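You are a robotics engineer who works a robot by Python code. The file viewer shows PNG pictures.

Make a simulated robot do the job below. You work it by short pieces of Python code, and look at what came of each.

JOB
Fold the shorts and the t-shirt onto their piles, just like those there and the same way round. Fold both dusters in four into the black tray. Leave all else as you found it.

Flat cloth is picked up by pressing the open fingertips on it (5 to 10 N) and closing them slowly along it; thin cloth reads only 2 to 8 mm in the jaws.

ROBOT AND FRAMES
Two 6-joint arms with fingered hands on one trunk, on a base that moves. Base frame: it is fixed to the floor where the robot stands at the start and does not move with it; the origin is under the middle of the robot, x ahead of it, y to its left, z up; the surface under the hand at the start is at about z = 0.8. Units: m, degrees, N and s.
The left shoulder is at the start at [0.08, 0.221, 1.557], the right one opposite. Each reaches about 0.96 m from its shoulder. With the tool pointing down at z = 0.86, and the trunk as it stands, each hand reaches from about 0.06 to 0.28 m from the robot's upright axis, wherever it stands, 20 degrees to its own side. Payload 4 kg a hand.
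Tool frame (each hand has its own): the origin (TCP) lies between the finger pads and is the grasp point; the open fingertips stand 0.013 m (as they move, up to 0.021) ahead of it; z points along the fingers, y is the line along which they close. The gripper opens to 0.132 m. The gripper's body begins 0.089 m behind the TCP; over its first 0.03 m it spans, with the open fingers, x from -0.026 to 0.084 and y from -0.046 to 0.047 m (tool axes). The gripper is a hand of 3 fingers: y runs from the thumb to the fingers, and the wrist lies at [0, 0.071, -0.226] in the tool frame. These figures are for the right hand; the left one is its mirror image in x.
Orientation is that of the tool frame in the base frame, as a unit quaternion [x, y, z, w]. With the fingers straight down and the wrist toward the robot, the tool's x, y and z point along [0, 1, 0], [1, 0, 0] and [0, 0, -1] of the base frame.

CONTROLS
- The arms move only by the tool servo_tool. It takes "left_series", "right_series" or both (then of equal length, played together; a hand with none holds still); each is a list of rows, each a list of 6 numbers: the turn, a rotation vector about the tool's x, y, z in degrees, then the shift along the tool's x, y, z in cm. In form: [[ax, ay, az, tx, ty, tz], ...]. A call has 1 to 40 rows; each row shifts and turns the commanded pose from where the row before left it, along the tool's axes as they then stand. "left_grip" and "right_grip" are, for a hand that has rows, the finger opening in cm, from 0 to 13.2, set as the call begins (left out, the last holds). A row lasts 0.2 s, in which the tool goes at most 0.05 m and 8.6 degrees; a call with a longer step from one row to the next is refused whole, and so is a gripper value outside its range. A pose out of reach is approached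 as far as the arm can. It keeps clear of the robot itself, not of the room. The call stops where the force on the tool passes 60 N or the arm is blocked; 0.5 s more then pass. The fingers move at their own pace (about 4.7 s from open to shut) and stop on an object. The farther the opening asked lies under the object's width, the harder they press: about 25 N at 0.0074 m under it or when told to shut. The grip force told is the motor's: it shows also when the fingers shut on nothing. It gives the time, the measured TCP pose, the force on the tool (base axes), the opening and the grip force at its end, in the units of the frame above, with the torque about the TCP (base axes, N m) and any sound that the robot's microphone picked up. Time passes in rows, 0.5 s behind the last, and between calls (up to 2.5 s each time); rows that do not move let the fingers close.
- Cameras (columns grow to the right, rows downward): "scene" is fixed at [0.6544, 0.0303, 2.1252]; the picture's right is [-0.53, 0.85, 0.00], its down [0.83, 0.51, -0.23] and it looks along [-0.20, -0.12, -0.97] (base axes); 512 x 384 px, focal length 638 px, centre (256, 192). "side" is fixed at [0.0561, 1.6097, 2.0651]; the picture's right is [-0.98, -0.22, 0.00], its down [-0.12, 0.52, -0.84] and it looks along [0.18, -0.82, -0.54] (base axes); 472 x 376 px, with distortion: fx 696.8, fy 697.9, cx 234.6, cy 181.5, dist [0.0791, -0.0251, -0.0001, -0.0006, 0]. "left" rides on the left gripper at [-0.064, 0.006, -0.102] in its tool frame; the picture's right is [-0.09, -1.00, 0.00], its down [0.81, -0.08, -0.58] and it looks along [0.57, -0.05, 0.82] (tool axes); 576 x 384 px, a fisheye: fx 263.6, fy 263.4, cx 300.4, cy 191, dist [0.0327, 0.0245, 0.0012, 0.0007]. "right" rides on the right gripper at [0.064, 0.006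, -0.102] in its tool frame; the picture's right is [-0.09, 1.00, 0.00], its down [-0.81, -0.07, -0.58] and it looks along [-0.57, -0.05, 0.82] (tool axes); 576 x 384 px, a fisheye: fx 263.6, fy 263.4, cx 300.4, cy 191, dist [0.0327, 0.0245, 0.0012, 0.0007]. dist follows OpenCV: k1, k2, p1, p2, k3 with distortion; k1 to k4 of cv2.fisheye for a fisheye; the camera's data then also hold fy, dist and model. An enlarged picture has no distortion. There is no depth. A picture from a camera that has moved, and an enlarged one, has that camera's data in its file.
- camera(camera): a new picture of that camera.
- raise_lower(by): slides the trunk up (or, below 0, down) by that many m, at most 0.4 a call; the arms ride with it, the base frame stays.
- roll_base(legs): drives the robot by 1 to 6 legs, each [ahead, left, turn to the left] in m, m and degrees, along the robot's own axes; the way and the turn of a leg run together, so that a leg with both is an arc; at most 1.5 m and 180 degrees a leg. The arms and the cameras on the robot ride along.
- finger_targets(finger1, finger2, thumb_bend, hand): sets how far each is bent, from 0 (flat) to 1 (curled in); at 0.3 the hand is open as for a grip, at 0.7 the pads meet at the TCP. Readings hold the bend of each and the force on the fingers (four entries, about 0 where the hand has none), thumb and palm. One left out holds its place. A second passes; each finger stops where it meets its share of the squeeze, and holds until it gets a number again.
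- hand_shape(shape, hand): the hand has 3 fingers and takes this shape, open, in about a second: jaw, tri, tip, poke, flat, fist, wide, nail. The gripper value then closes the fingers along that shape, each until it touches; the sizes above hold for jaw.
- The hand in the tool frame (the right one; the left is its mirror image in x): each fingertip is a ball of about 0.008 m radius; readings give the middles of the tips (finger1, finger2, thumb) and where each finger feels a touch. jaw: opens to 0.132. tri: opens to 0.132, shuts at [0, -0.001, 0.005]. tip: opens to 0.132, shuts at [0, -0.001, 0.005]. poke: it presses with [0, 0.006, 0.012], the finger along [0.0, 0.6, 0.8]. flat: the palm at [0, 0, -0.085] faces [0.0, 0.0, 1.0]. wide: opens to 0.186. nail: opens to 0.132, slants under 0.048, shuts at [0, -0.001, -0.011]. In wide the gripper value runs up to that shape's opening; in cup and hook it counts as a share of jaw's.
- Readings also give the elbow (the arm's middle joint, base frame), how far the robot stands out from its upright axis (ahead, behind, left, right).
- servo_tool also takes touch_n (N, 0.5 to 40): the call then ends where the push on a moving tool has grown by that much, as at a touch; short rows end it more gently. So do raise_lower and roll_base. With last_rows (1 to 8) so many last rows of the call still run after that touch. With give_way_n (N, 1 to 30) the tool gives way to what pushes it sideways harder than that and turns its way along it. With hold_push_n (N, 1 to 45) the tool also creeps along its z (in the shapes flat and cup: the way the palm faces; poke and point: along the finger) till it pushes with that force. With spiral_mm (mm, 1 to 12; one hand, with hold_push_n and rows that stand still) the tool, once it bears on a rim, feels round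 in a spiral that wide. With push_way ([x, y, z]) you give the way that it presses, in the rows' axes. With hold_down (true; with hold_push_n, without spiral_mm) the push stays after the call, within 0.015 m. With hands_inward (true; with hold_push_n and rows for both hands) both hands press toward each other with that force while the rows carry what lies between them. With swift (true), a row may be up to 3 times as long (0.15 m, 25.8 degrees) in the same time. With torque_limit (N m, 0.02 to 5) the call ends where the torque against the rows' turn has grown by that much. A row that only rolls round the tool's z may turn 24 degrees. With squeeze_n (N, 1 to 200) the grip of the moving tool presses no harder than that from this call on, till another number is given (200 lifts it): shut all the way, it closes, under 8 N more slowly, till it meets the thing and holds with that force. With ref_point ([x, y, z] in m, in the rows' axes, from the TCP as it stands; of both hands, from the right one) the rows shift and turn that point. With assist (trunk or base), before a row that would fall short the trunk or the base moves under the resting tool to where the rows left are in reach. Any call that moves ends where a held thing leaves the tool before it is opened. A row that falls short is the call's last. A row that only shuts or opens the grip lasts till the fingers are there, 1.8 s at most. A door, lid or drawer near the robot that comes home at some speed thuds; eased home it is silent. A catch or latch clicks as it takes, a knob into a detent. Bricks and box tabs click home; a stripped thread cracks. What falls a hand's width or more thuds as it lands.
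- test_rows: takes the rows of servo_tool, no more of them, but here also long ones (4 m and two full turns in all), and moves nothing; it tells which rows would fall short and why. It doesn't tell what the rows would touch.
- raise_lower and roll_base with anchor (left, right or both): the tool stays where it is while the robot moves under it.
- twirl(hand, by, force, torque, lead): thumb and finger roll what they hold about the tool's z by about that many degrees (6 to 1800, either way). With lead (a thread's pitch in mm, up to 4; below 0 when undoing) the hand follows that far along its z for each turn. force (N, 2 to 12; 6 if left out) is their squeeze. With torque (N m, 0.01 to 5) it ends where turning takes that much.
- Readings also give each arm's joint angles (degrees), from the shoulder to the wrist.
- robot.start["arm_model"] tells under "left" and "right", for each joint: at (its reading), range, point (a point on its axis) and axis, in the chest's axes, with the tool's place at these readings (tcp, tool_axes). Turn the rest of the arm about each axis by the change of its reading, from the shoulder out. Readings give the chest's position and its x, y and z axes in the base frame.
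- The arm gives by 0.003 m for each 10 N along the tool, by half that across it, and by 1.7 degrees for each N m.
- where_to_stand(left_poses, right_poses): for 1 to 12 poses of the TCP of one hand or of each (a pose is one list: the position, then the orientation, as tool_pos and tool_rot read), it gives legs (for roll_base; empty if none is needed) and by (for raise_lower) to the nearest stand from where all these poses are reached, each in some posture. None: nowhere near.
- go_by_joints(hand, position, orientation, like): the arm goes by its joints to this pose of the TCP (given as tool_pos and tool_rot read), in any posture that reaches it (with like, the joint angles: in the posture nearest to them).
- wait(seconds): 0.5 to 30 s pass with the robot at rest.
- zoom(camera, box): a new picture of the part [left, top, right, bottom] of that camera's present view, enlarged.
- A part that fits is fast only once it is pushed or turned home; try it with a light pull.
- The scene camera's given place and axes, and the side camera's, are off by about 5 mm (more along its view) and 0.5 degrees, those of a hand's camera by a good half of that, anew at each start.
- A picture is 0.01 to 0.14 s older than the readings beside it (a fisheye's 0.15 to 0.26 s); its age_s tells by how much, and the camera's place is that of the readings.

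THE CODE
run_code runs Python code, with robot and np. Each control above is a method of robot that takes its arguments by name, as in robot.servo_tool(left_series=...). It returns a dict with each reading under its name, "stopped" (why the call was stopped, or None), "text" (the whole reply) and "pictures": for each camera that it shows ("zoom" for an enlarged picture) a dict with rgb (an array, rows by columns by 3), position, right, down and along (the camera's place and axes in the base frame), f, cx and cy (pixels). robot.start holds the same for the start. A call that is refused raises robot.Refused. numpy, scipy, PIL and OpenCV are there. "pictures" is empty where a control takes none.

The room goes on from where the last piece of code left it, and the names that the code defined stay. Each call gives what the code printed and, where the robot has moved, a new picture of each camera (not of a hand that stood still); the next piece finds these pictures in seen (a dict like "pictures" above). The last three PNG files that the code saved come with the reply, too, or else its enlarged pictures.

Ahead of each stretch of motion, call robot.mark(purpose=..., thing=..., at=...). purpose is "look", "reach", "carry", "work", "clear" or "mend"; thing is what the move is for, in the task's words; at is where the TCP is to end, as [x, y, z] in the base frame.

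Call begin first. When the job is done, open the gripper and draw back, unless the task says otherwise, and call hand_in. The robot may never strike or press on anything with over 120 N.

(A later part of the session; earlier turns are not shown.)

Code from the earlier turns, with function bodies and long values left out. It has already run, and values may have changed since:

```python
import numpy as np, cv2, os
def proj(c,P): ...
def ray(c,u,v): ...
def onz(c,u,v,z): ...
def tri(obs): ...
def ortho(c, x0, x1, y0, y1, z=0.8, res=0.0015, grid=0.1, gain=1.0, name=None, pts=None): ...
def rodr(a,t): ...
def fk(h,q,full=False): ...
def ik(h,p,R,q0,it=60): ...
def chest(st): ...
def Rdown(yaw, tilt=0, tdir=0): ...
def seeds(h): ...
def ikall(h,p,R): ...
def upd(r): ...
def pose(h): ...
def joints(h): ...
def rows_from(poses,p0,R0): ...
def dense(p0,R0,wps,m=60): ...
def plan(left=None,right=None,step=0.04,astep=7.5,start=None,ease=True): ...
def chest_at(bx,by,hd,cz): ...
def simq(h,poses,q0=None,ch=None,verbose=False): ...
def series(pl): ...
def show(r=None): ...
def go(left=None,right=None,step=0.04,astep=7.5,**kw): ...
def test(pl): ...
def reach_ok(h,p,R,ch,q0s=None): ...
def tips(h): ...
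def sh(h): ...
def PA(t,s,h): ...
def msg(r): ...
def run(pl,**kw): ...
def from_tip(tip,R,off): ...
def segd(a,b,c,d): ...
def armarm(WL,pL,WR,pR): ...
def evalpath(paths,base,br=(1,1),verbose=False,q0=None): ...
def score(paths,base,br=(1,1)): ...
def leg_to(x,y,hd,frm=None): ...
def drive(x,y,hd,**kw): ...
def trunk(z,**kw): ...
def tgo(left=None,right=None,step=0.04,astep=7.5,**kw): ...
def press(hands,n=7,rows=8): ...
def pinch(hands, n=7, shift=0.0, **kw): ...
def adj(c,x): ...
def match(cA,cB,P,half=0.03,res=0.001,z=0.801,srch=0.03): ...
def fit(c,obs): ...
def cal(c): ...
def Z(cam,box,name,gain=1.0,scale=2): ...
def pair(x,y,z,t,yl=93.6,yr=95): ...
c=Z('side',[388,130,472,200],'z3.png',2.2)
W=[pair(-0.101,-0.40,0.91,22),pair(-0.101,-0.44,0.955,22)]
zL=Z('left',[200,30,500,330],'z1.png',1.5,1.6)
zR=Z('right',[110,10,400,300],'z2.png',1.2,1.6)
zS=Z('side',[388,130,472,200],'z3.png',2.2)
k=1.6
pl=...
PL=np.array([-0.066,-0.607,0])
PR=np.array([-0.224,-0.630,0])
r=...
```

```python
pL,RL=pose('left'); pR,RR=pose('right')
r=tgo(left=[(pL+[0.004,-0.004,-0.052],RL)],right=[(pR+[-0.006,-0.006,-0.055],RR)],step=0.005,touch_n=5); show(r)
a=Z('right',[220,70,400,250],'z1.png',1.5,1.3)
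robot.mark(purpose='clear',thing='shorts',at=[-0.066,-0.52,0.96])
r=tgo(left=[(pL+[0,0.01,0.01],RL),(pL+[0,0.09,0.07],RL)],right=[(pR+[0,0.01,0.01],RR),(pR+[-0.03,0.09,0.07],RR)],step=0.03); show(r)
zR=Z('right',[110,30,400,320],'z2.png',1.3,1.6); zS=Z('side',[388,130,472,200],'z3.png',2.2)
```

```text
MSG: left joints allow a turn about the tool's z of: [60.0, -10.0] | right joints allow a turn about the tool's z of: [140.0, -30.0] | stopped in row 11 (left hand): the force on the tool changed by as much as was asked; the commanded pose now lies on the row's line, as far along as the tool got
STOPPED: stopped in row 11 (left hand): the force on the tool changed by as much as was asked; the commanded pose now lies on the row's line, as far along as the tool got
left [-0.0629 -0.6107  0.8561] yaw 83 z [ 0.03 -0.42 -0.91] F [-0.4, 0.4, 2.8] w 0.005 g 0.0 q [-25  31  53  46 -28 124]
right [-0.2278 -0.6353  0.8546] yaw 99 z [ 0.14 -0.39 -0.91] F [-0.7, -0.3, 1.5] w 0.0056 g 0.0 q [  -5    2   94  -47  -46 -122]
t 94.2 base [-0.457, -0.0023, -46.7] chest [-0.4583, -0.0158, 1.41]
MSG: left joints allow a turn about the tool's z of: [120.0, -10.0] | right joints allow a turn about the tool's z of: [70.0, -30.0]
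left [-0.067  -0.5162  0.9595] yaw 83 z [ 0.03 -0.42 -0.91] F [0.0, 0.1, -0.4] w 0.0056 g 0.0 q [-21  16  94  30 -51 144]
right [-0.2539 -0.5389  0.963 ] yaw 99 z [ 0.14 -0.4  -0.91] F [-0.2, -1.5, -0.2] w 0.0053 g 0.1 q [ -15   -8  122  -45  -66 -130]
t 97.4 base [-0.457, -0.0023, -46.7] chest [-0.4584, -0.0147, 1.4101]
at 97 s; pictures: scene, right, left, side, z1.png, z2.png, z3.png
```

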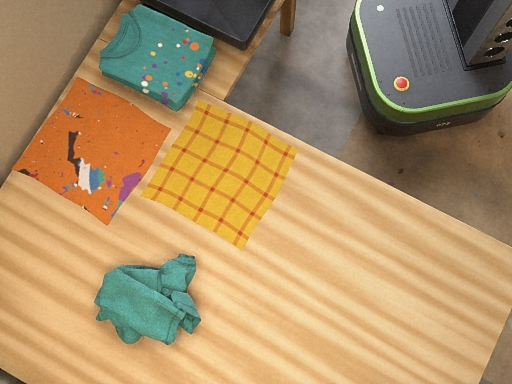

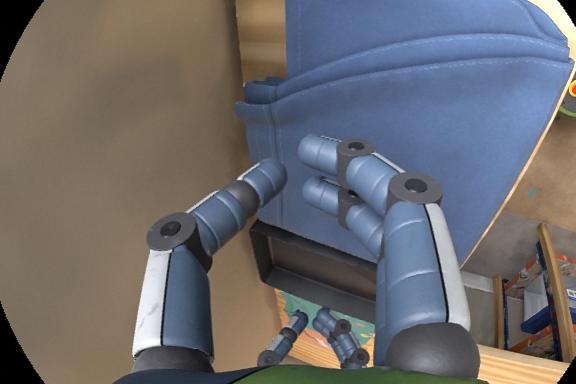

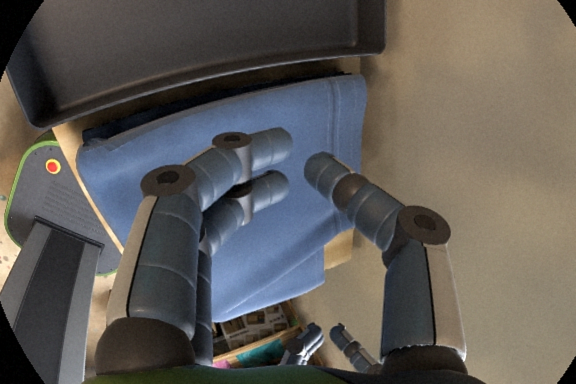

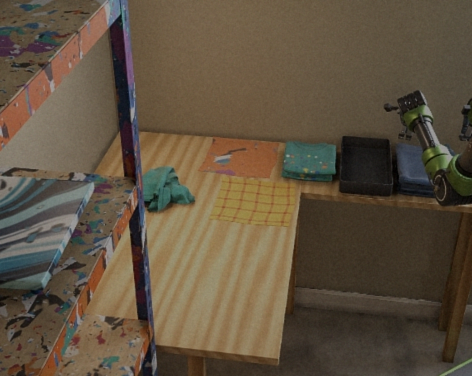

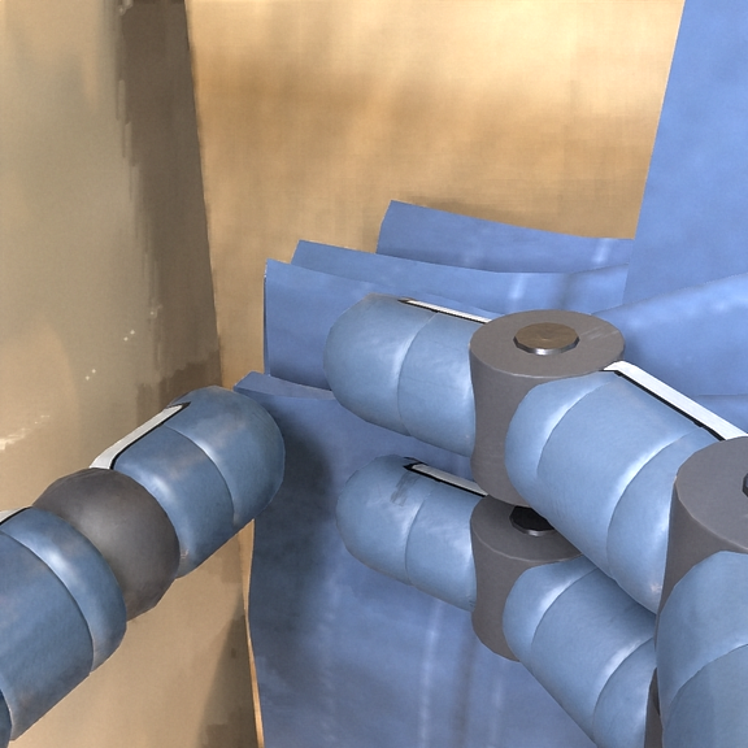

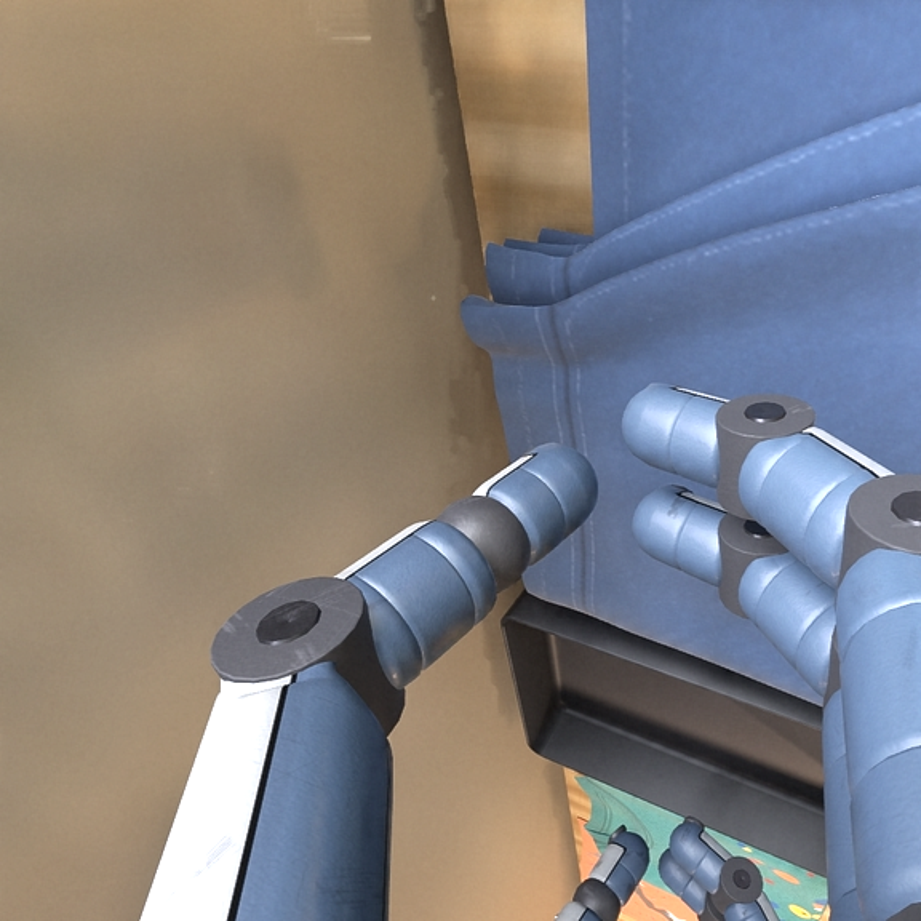

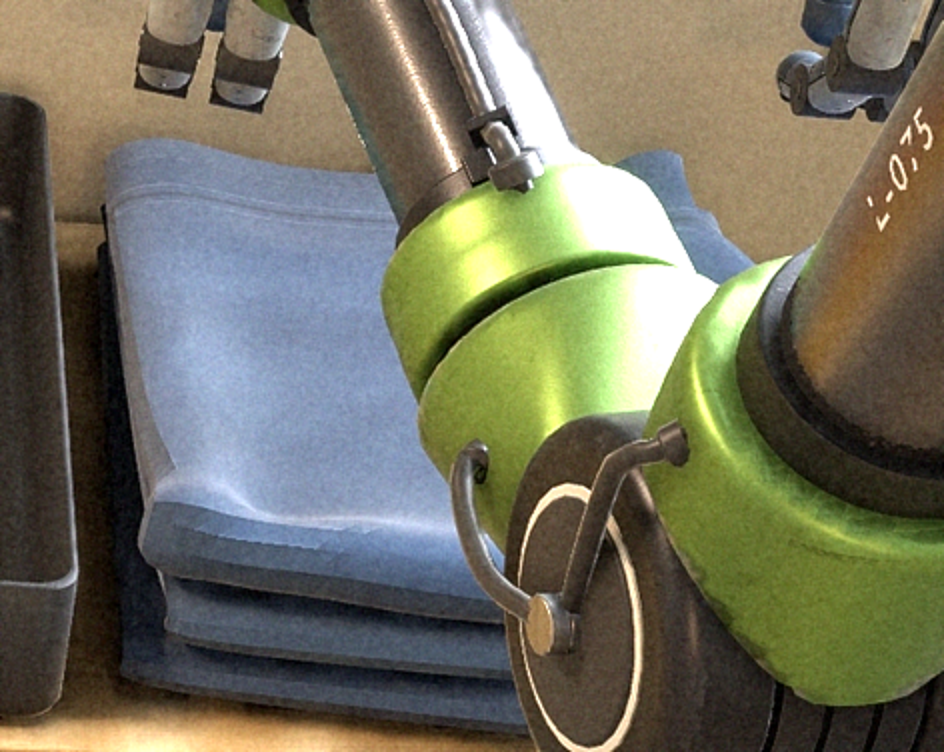

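```python
S9=dict(seen)
tA=Z('scene',[88,245,208,350],'z0.png',1.0,2)
ortho(tA,0.54,0.82,-0.35,-0.08,name='o1.png',res=0.0003,grid=0.02,z=0.825,gain=1.25)
tB=Z('side',[135,160,200,215],'z2.png',2.2)
tP=Z('scene',[92,0,222,115],'z0.png',1.0,2)
ortho(tP,0.09,0.38,-0.67,-0.36,name='o2.png',res=0.0004,grid=0.02,z=0.84,gain=1.1)
os.remove('z0.png')
```

```text
at 97 s; pictures: o1.png, z2.png, o2.png
```

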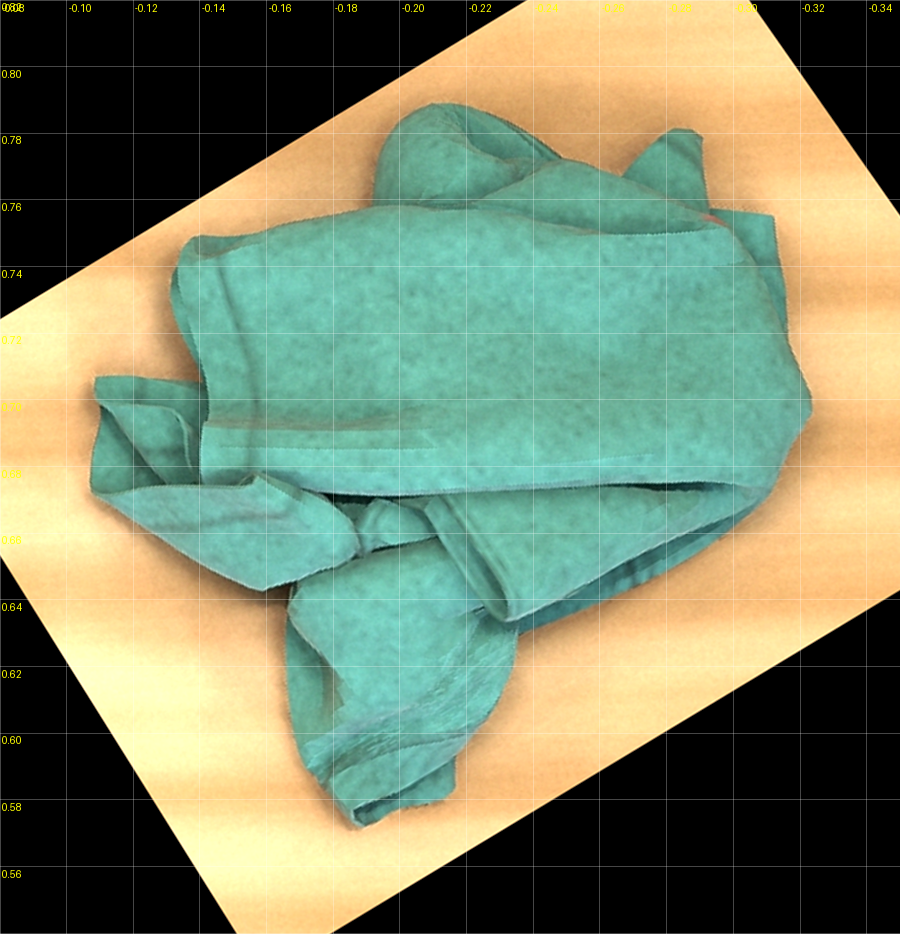

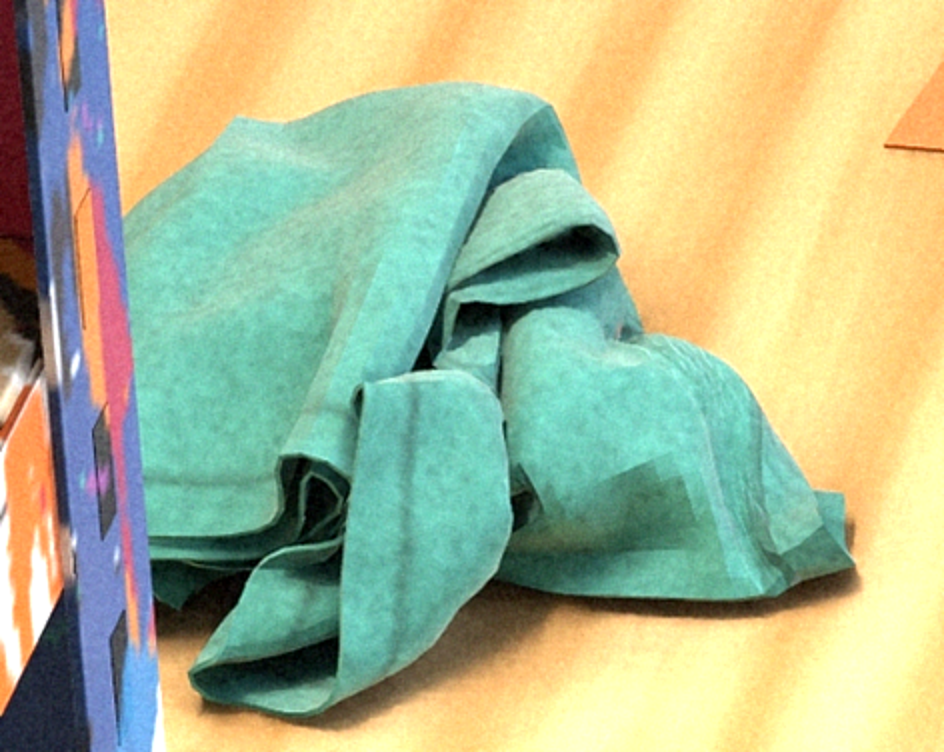

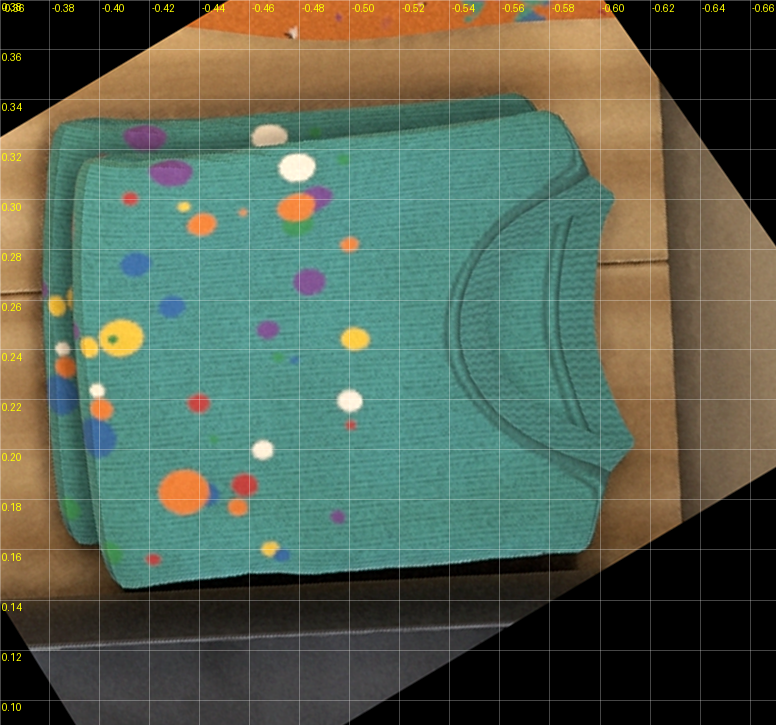

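```python
robot.mark(purpose='reach',thing='t-shirt',at=[0.6,-0.21,0.96])
r=drive(0.06,0.0,0); show(r)
```

```text
left [ 0.696  -0.0864  0.9605] yaw 129 z [ 0.32 -0.27 -0.91] F [0.2, 0.4, -0.3] w 0.0056 g 0.1 q [-21  16  93  31 -51 143]
right [ 0.5822 -0.2357  0.9637] yaw 145 z [ 0.39 -0.17 -0.91] F [0.7, -0.8, 0.0] w 0.0053 g 0.0 q [ -16   -7  122  -46  -67 -130]
t 100.8 base [0.0561, -0.0084, -1.0] chest [0.0575, -0.0236, 1.4093]
at 101 s; pictures: scene, right, left, side
```

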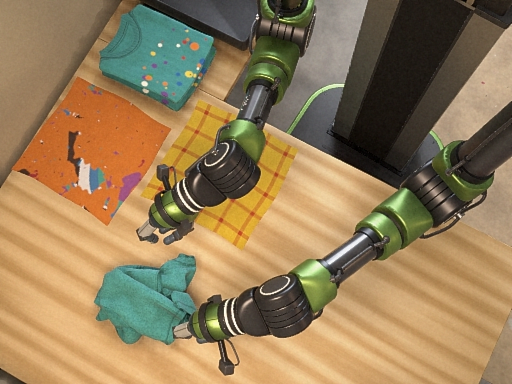

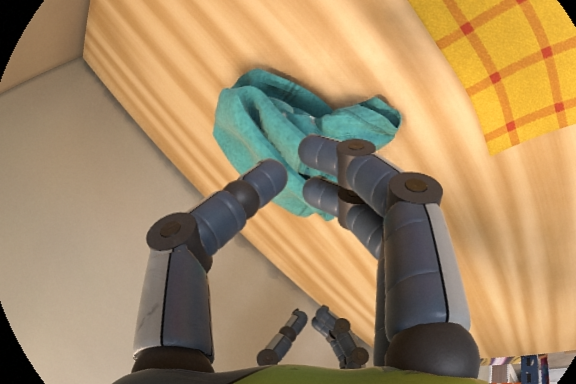

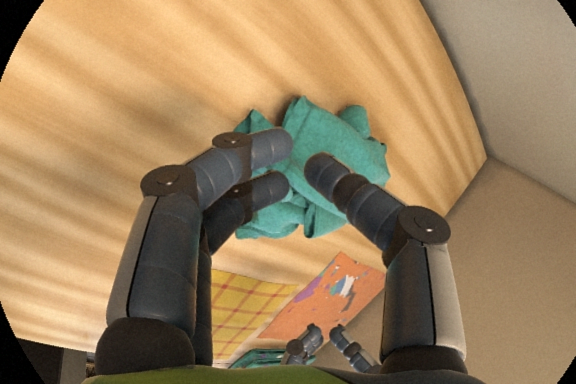

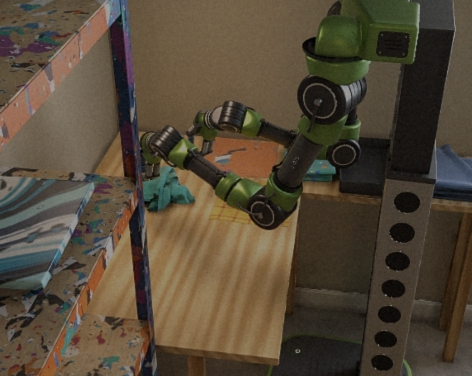

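```python
S10=dict(seen)
zR=Z('right',[210,30,410,230],'z1.png',1.15,1.8); zR2=Z('right',[305,60,415,170],'z2.png',1.15,1.6); zL=Z('left',[225,75,395,245],'z3.png',1.4,1.8)
```

```text
at 101 s; pictures: z1.png, z2.png, z3.png
```

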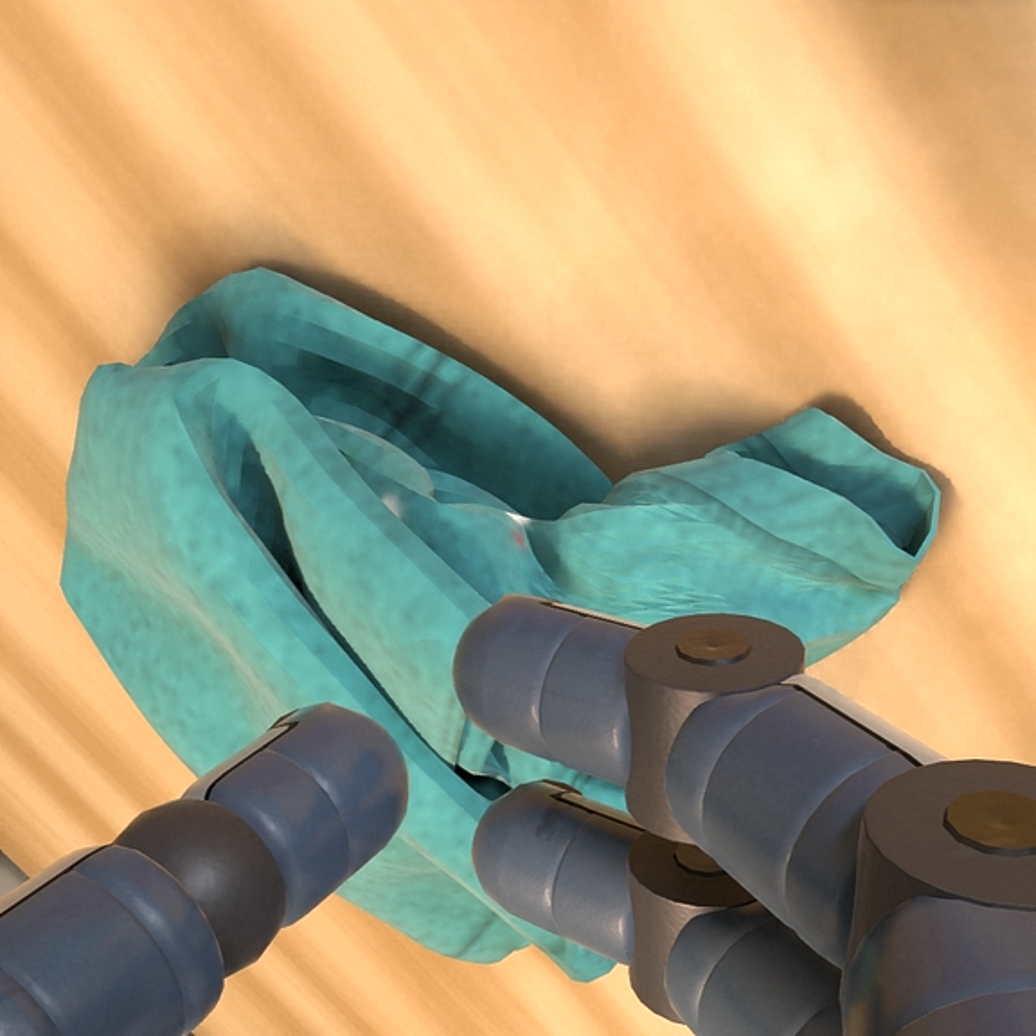

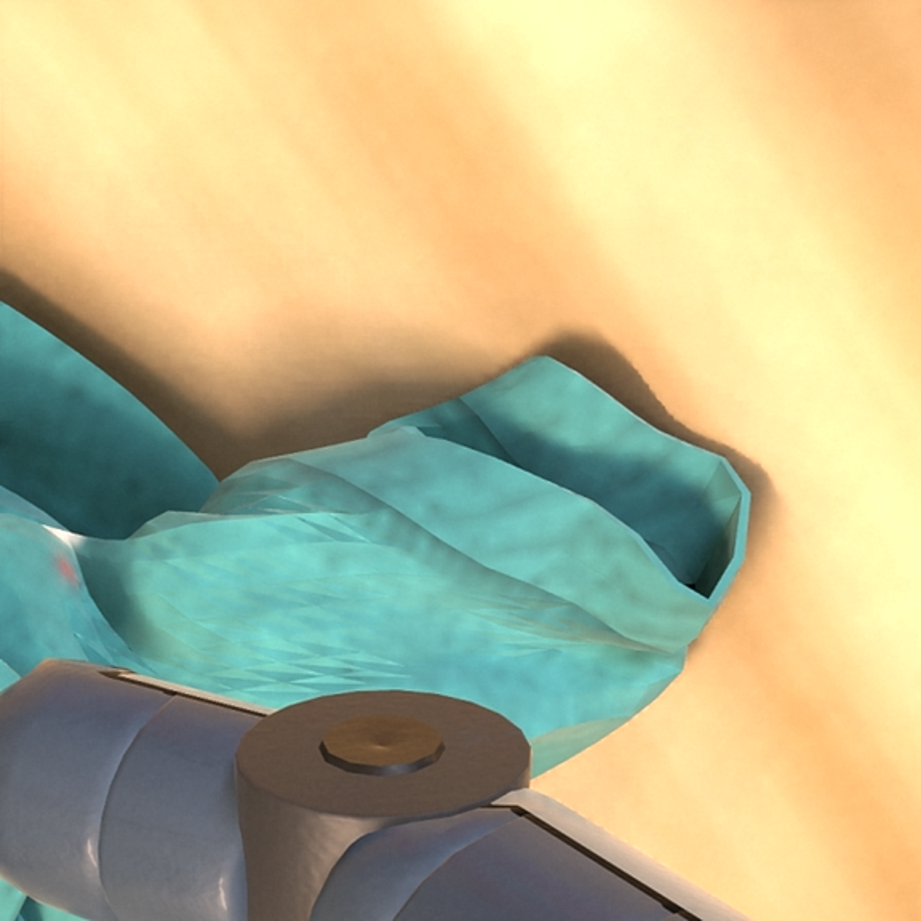

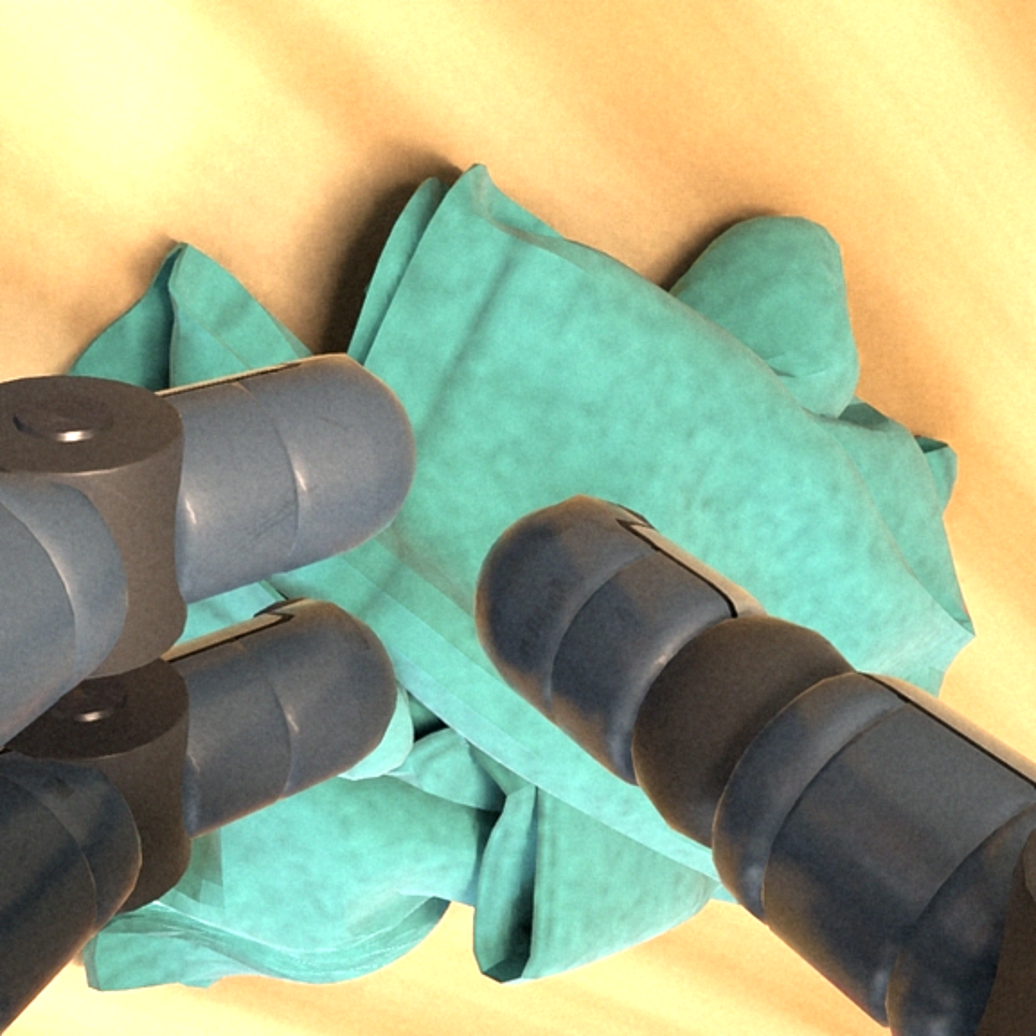

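```python
def opt(c,x,y,z): return (c,*proj(c,np.array([x,y,z])))
k=1.8
c1=tri([(zL,478/k,167/k),opt(tA,0.7485,-0.139,0.825)]); print('corner1',c1)
print('corner1 lower',tri([(zL,432/k,180/k),opt(tA,0.738,-0.132,0.825)]))
c2=tri([(zL,500/k,979/k),opt(tA,0.634,-0.232,0.825),(tB,616/2,258/2)]); print('corner2',c2)
print('corner2 inner',tri([(zL,530/k,787/k),opt(tA,0.669,-0.211,0.825),(tB,450/2,293/2)]))
print('seam2 far',tri([(zR,215/k,362/k),opt(tA,0.673,-0.309,0.825),(tB,548/2,105/2)]))
print('pleat',tri([opt(tA,0.684,-0.141,0.825),(tB,295/2,455/2)]))
print('piece',tri([opt(tA,0.677,-0.158,0.825),(tB,362/2,385/2)]))
print('sleeve',tri([(zR2,745/1.6,490/1.6),opt(tA,0.572,-0.188,0.825)]))
```

```text
corner1 (array([ 0.75062971, -0.14219781,  0.79943798]), [0.00023498586793521876, 0.00023498586793534626])
corner1 lower (array([ 0.74093609, -0.1341397 ,  0.80484962]), [0.001619273934846654, 0.0016192739348468881])
corner2 (array([ 0.63455737, -0.22429779,  0.86186369]), [0.0005484418824461691, 0.0003019448872850098, 0.00032793795203204455])
corner2 inner (array([ 0.66921651, -0.20366964,  0.85796177]), [0.003115107614185288, 0.0013335654859449137, 0.002290230219653441])
seam2 far (array([ 0.67214243, -0.30159272,  0.8504267 ]), [0.004475889050356447, 0.0009360469363789485, 0.003755903691338292])
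pleat (array([ 0.68486762, -0.13629276,  0.85646398]), [0.001645077118662608, 0.0016450771186625527])
piece (array([ 0.67563095, -0.15230973,  0.86643314]), [0.0007458048014294279, 0.0007458048014295037])
sleeve (array([ 0.57228486, -0.19188515,  0.80748633]), [0.0016799783254270843, 0.0016799783254271528])
at 101 s; pictures: none, as the robot has not moved
```

```python
def hv(a): return np.array([np.cos(np.radians(a)),np.sin(np.radians(a)),0])
Rg=Rdown(28,48,28); G=np.array([0.6346,-0.2243,0.855])+0.014*hv(-64)+0.011*hv(28); print(G)
pre=G-0.045*Rg[:,2]
pl=plan(right=[((0.585,-0.255,0.935),Rdown(85,35,5)),(pre,Rg)],astep=8.3)
simq('right',pl['right'][::3]+[(G,Rg)],verbose=True)
robot.mark(purpose='reach',thing='t-shirt',at=G.round(3).tolist())
r=tgo(right=[((0.585,-0.255,0.935),Rdown(85,35,5)),(pre,Rg)],astep=8.3,right_grip=3.6); show(r)
zR=Z('right',[190,60,410,280],'z1.png',1.15,1.6); zL=Z('left',[215,150,395,330],'z2.png',1.4,1.5); zS=Z('side',[140,150,215,215],'z3.png',2.2)
```

```text
[ 0.65044962 -0.23171893  0.855     ]
[ 0.582 -0.238  0.963] [ -13   -7  121  -44  -67 -128] 0.0 elb [ 0.12 -0.23  1.03] wr [ 0.44 -0.16  1.14]
[ 0.583 -0.248  0.954] [ -10   -6  120  -45  -75 -106] 0.0 elb [ 0.13 -0.23  1.03] wr [ 0.45 -0.18  1.14]
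[ 0.584 -0.254  0.942] [ -7  -6 119 -42 -83 -85] 0.0002 elb [ 0.13 -0.23  1.03] wr [ 0.46 -0.19  1.13]
[ 0.587 -0.255  0.928] [ -3  -4 117 -32 -92 -69] 0.0 elb [ 0.14 -0.23  1.03] wr [ 0.47 -0.21  1.13]
[ 0.599 -0.253  0.91 ] [  4  -1 112 -16 -98 -55] 0.0 elb [ 0.16 -0.23  1.03] wr [ 0.49 -0.26  1.12]
[ 0.618 -0.249  0.889] [ 10   2 105   2 -99 -41] 0.0002 elb [ 0.18 -0.24  1.03] wr [ 0.51 -0.3   1.1 ]
[ 0.65  -0.232  0.855] [  8   6  94   5 -93 -36] 0.0 elb [ 0.2  -0.24  1.04] wr [ 0.54 -0.29  1.06]
MSG: right joints allow a turn about the tool's z of: [220.0, -110.0]
left [ 0.6979 -0.0857  0.9597] yaw 129 z [ 0.32 -0.27 -0.91] F [0.7, 0.1, 0.2] w 0.0056 g 0.1 q [-21  16  93  31 -51 143]
right [ 0.6226 -0.2466  0.8847] yaw 28 z [ 0.66  0.35 -0.67] F [0.4, -0.3, -0.6] w 0.035 g 0.1 q [  8   1 105   4 -99 -36]
t 104.8 base [0.0564, -0.0082, -1.0] chest [0.0599, -0.0226, 1.4093]
at 105 s; pictures: scene, right, side, z1.png, z2.png, z3.png
```

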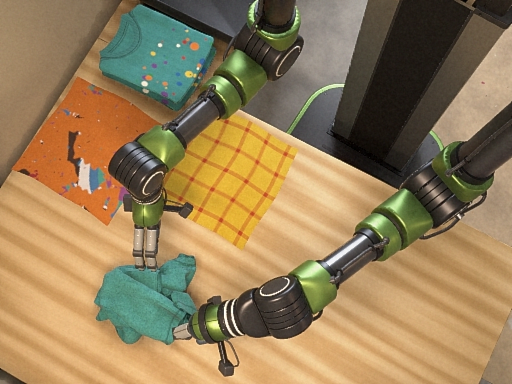

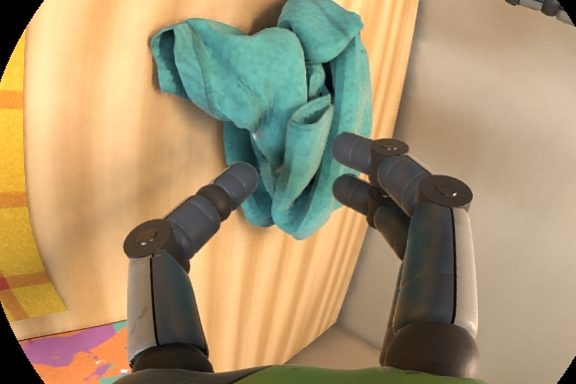

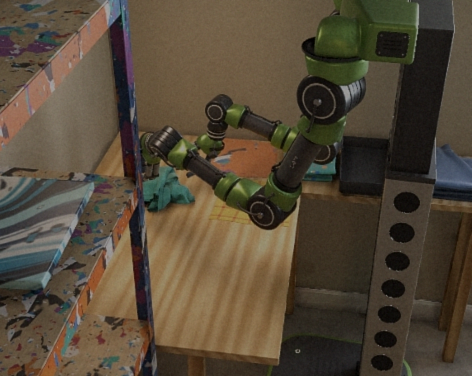

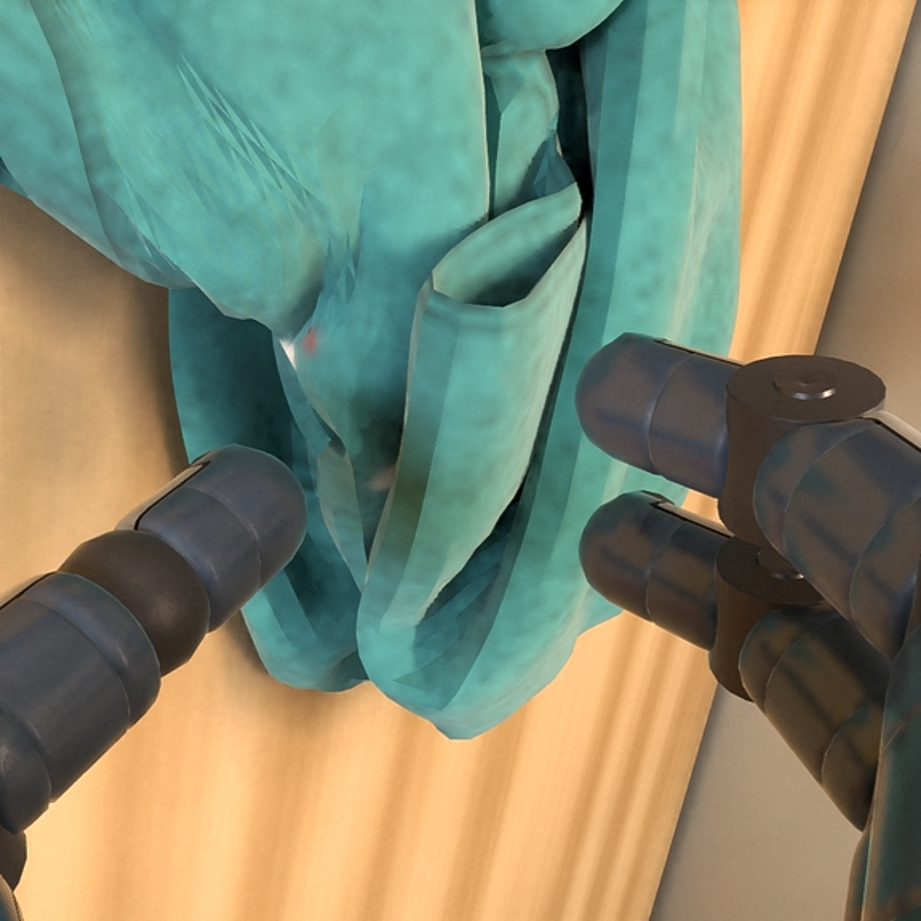

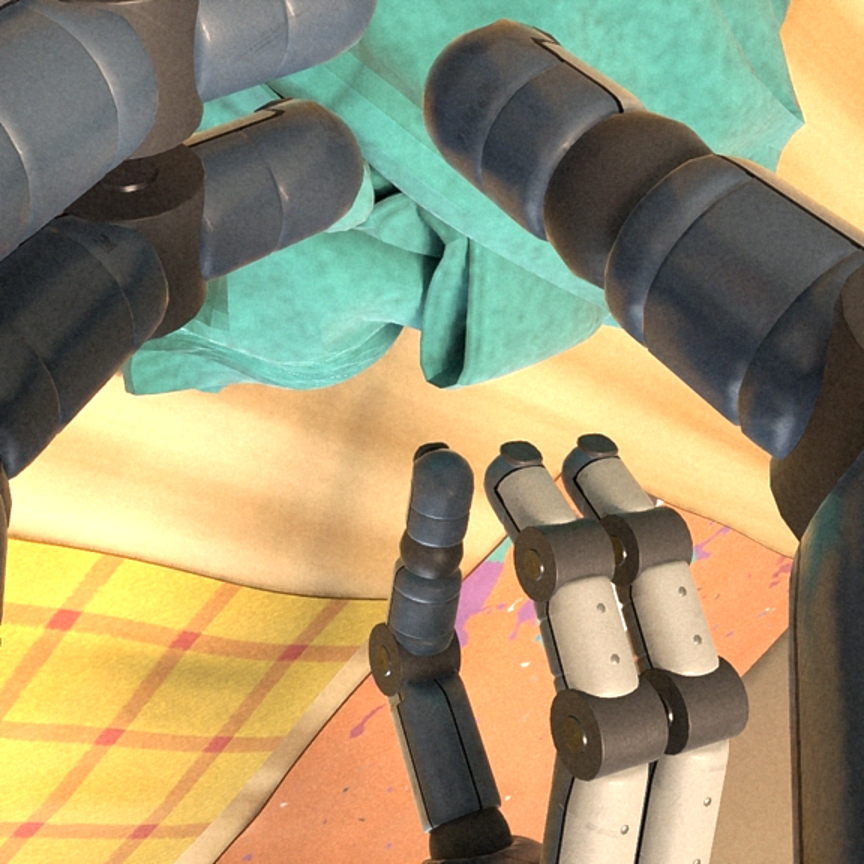

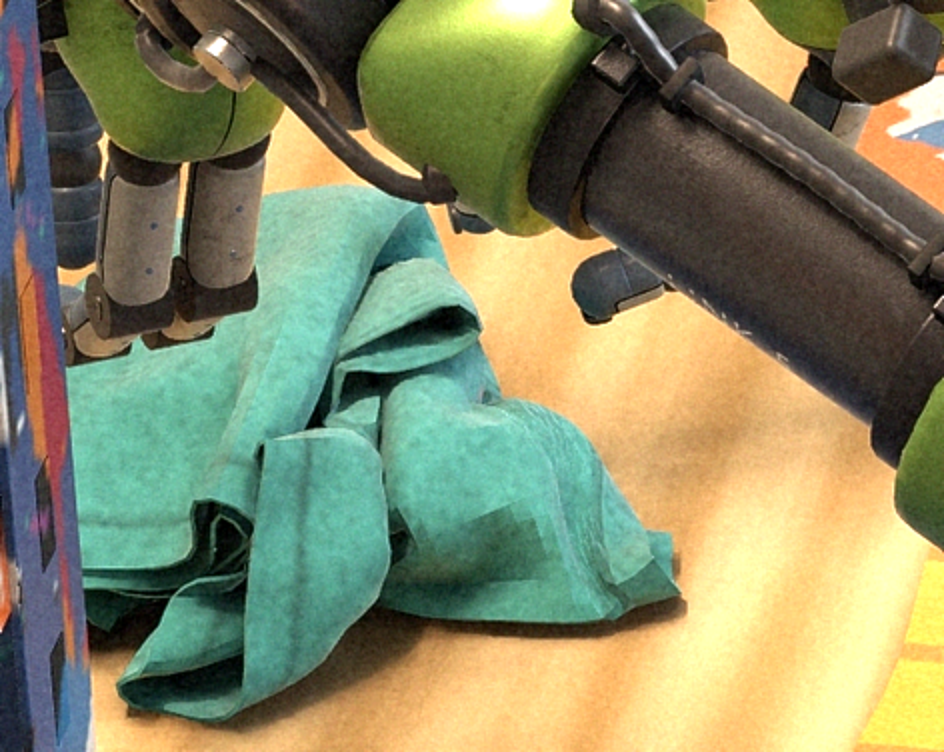

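```python
P,e=tri([(zR,480/1.6,305/1.6),(zL,440/1.5,386/1.5),(zS,478/2,322/2)]); print(P,e)
P2,e=tri([(zR,582/1.6,200/1.6),(zL,462/1.5,238/1.5),(zS,337/2,362/2)]); print(P2,e)
p,R=pose('right'); print('in tool',R.T@(P-p),R.T@(P2-p),R.T@(G-p))
G=P+R@np.array([-0.013,0.002,0.012])
r=tgo(right=[(G,Rg)],step=0.015)
r=upd(robot.servo_tool(right_series=[[0]*6]*8,right_grip=0)); show(r)
zR=Z('right',[210,70,390,250],'z1.png',1.15,1.5)
```

```text
[ 0.63649007 -0.2219263   0.86585302] [0.0021062348887118565, 0.0032120321228228384, 0.0026200467206703337]
[ 0.67039471 -0.20171164  0.85780026] [0.0008190963762323074, 0.003463602212064188, 0.0038100540049695684]
in tool [0.01528363 0.0018862  0.03032798] [0.01730615 0.02226789 0.06501949] [ 0.00007772 -0.00095281  0.04333848]
MSG: right joints allow a turn about the tool's z of: [210.0, -120.0]
left [ 0.698  -0.0858  0.9597] yaw 129 z [ 0.32 -0.27 -0.91] F [0.7, 0.1, 0.4] w 0.0056 g 0.1 q [-21  16  93  31 -51 143]
right [ 0.6516 -0.2286  0.8587] yaw 28 z [ 0.65  0.35 -0.67] F [0.6, 0.3, -0.6] w 0.0 g 24.9 q [  5   5  96   4 -94 -34]
t 110.6 base [0.0564, -0.0082, -1.0] chest [0.0601, -0.0225, 1.4093]
at 111 s; pictures: scene, right, side, z1.png
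```

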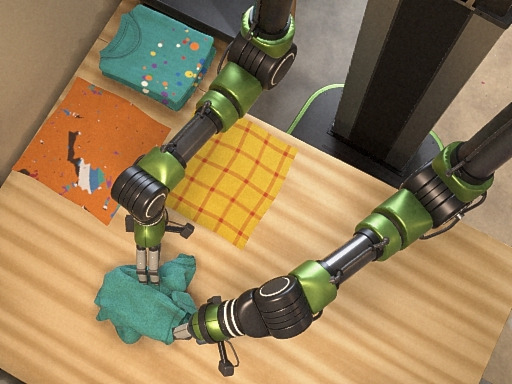

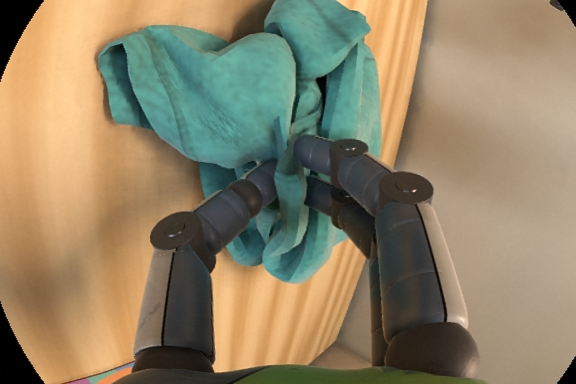

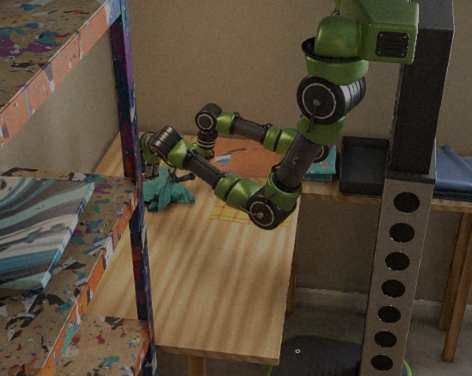

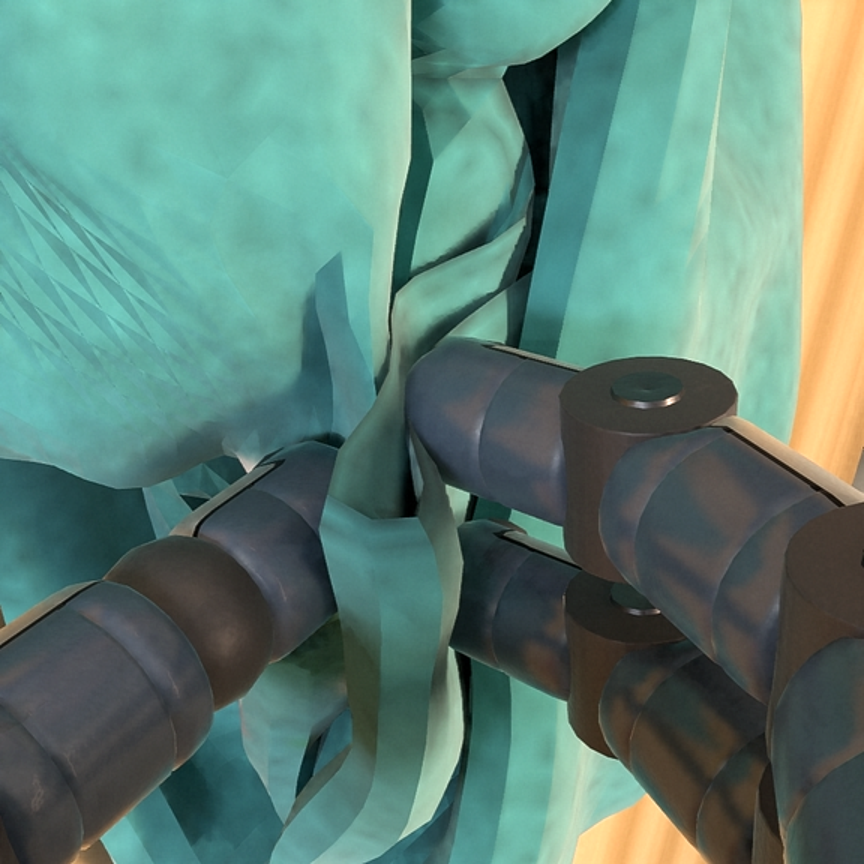

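```python
robot.mark(purpose='work',thing='t-shirt',at=[0.63,-0.03,1.36])
r=trunk(1.58)
r=tgo(right=[((0.665,-0.18,1.2),Rdown(20,66,20)),((0.63,-0.03,1.36),Rdown(15,82,15))],
      left=[((0.62,0.15,1.12),Rdown(128,32,-30)),((0.50,0.27,1.10),Rdown(125,45,-40))],step=0.035,left_grip=5); show(r)
r=upd(robot.wait(seconds=1))
```

```text
MSG: left joints allow a turn about the tool's z of: [30.0, -80.0] | right joints allow a turn about the tool's z of: [150.0, -180.0]
left [0.4998 0.2705 1.0992] yaw 119 z [ 0.54 -0.46 -0.7 ] F [0.2, 0.6, 0.3] w 0.0498 g 0.0 q [ 47 -12 109  85 -96  86]
right [ 0.6272 -0.0285  1.3602] yaw 16 z [ 0.95  0.26 -0.14] F [2.1, -1.2, -1.5] w 0.0 g 25.0 q [ -30    8  135  -10 -101    8]
t 118.3 base [0.0564, -0.0082, -1.0] chest [0.0592, -0.0226, 1.5794]
at 120 s; pictures: scene, right, left, side
```

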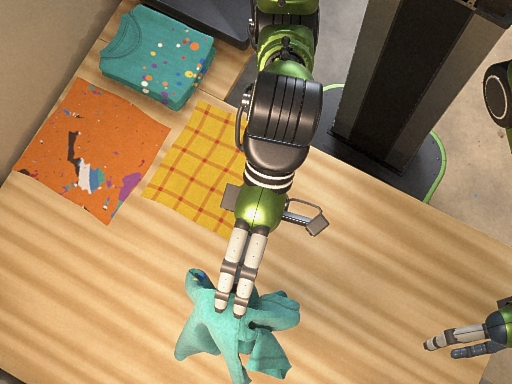

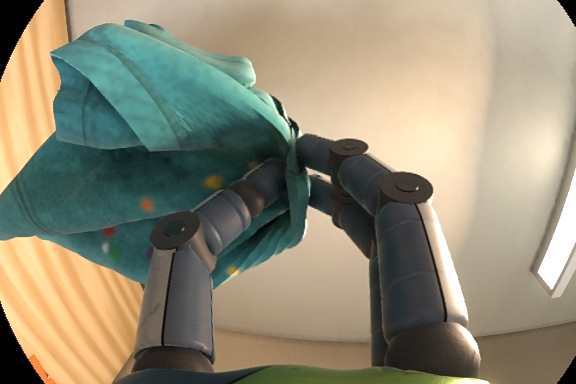

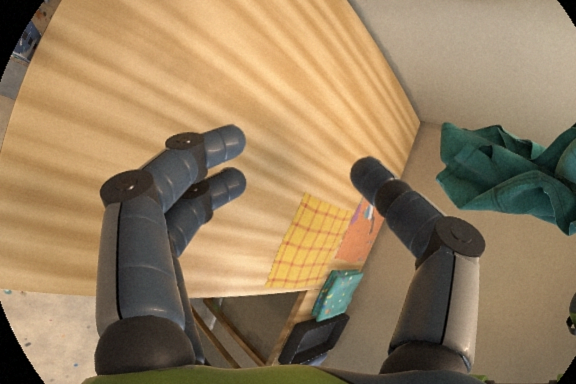

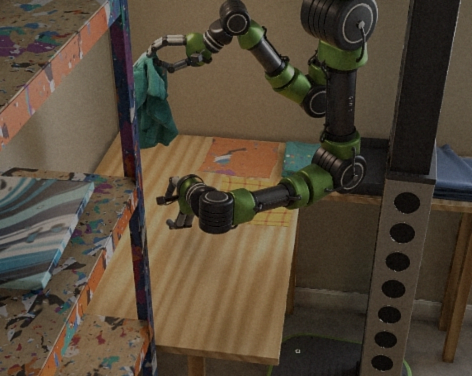

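```python
S11=dict(seen)
zS=Z('side',[100,35,220,160],'z1.png',2.4); zL=Z('left',[425,70,576,270],'z2.png',2.0,1.7); zR=Z('right',[0,0,340,320],'z3.png',1.3,1.7)
```

```text
at 120 s; pictures: z1.png, z2.png, z3.png
```

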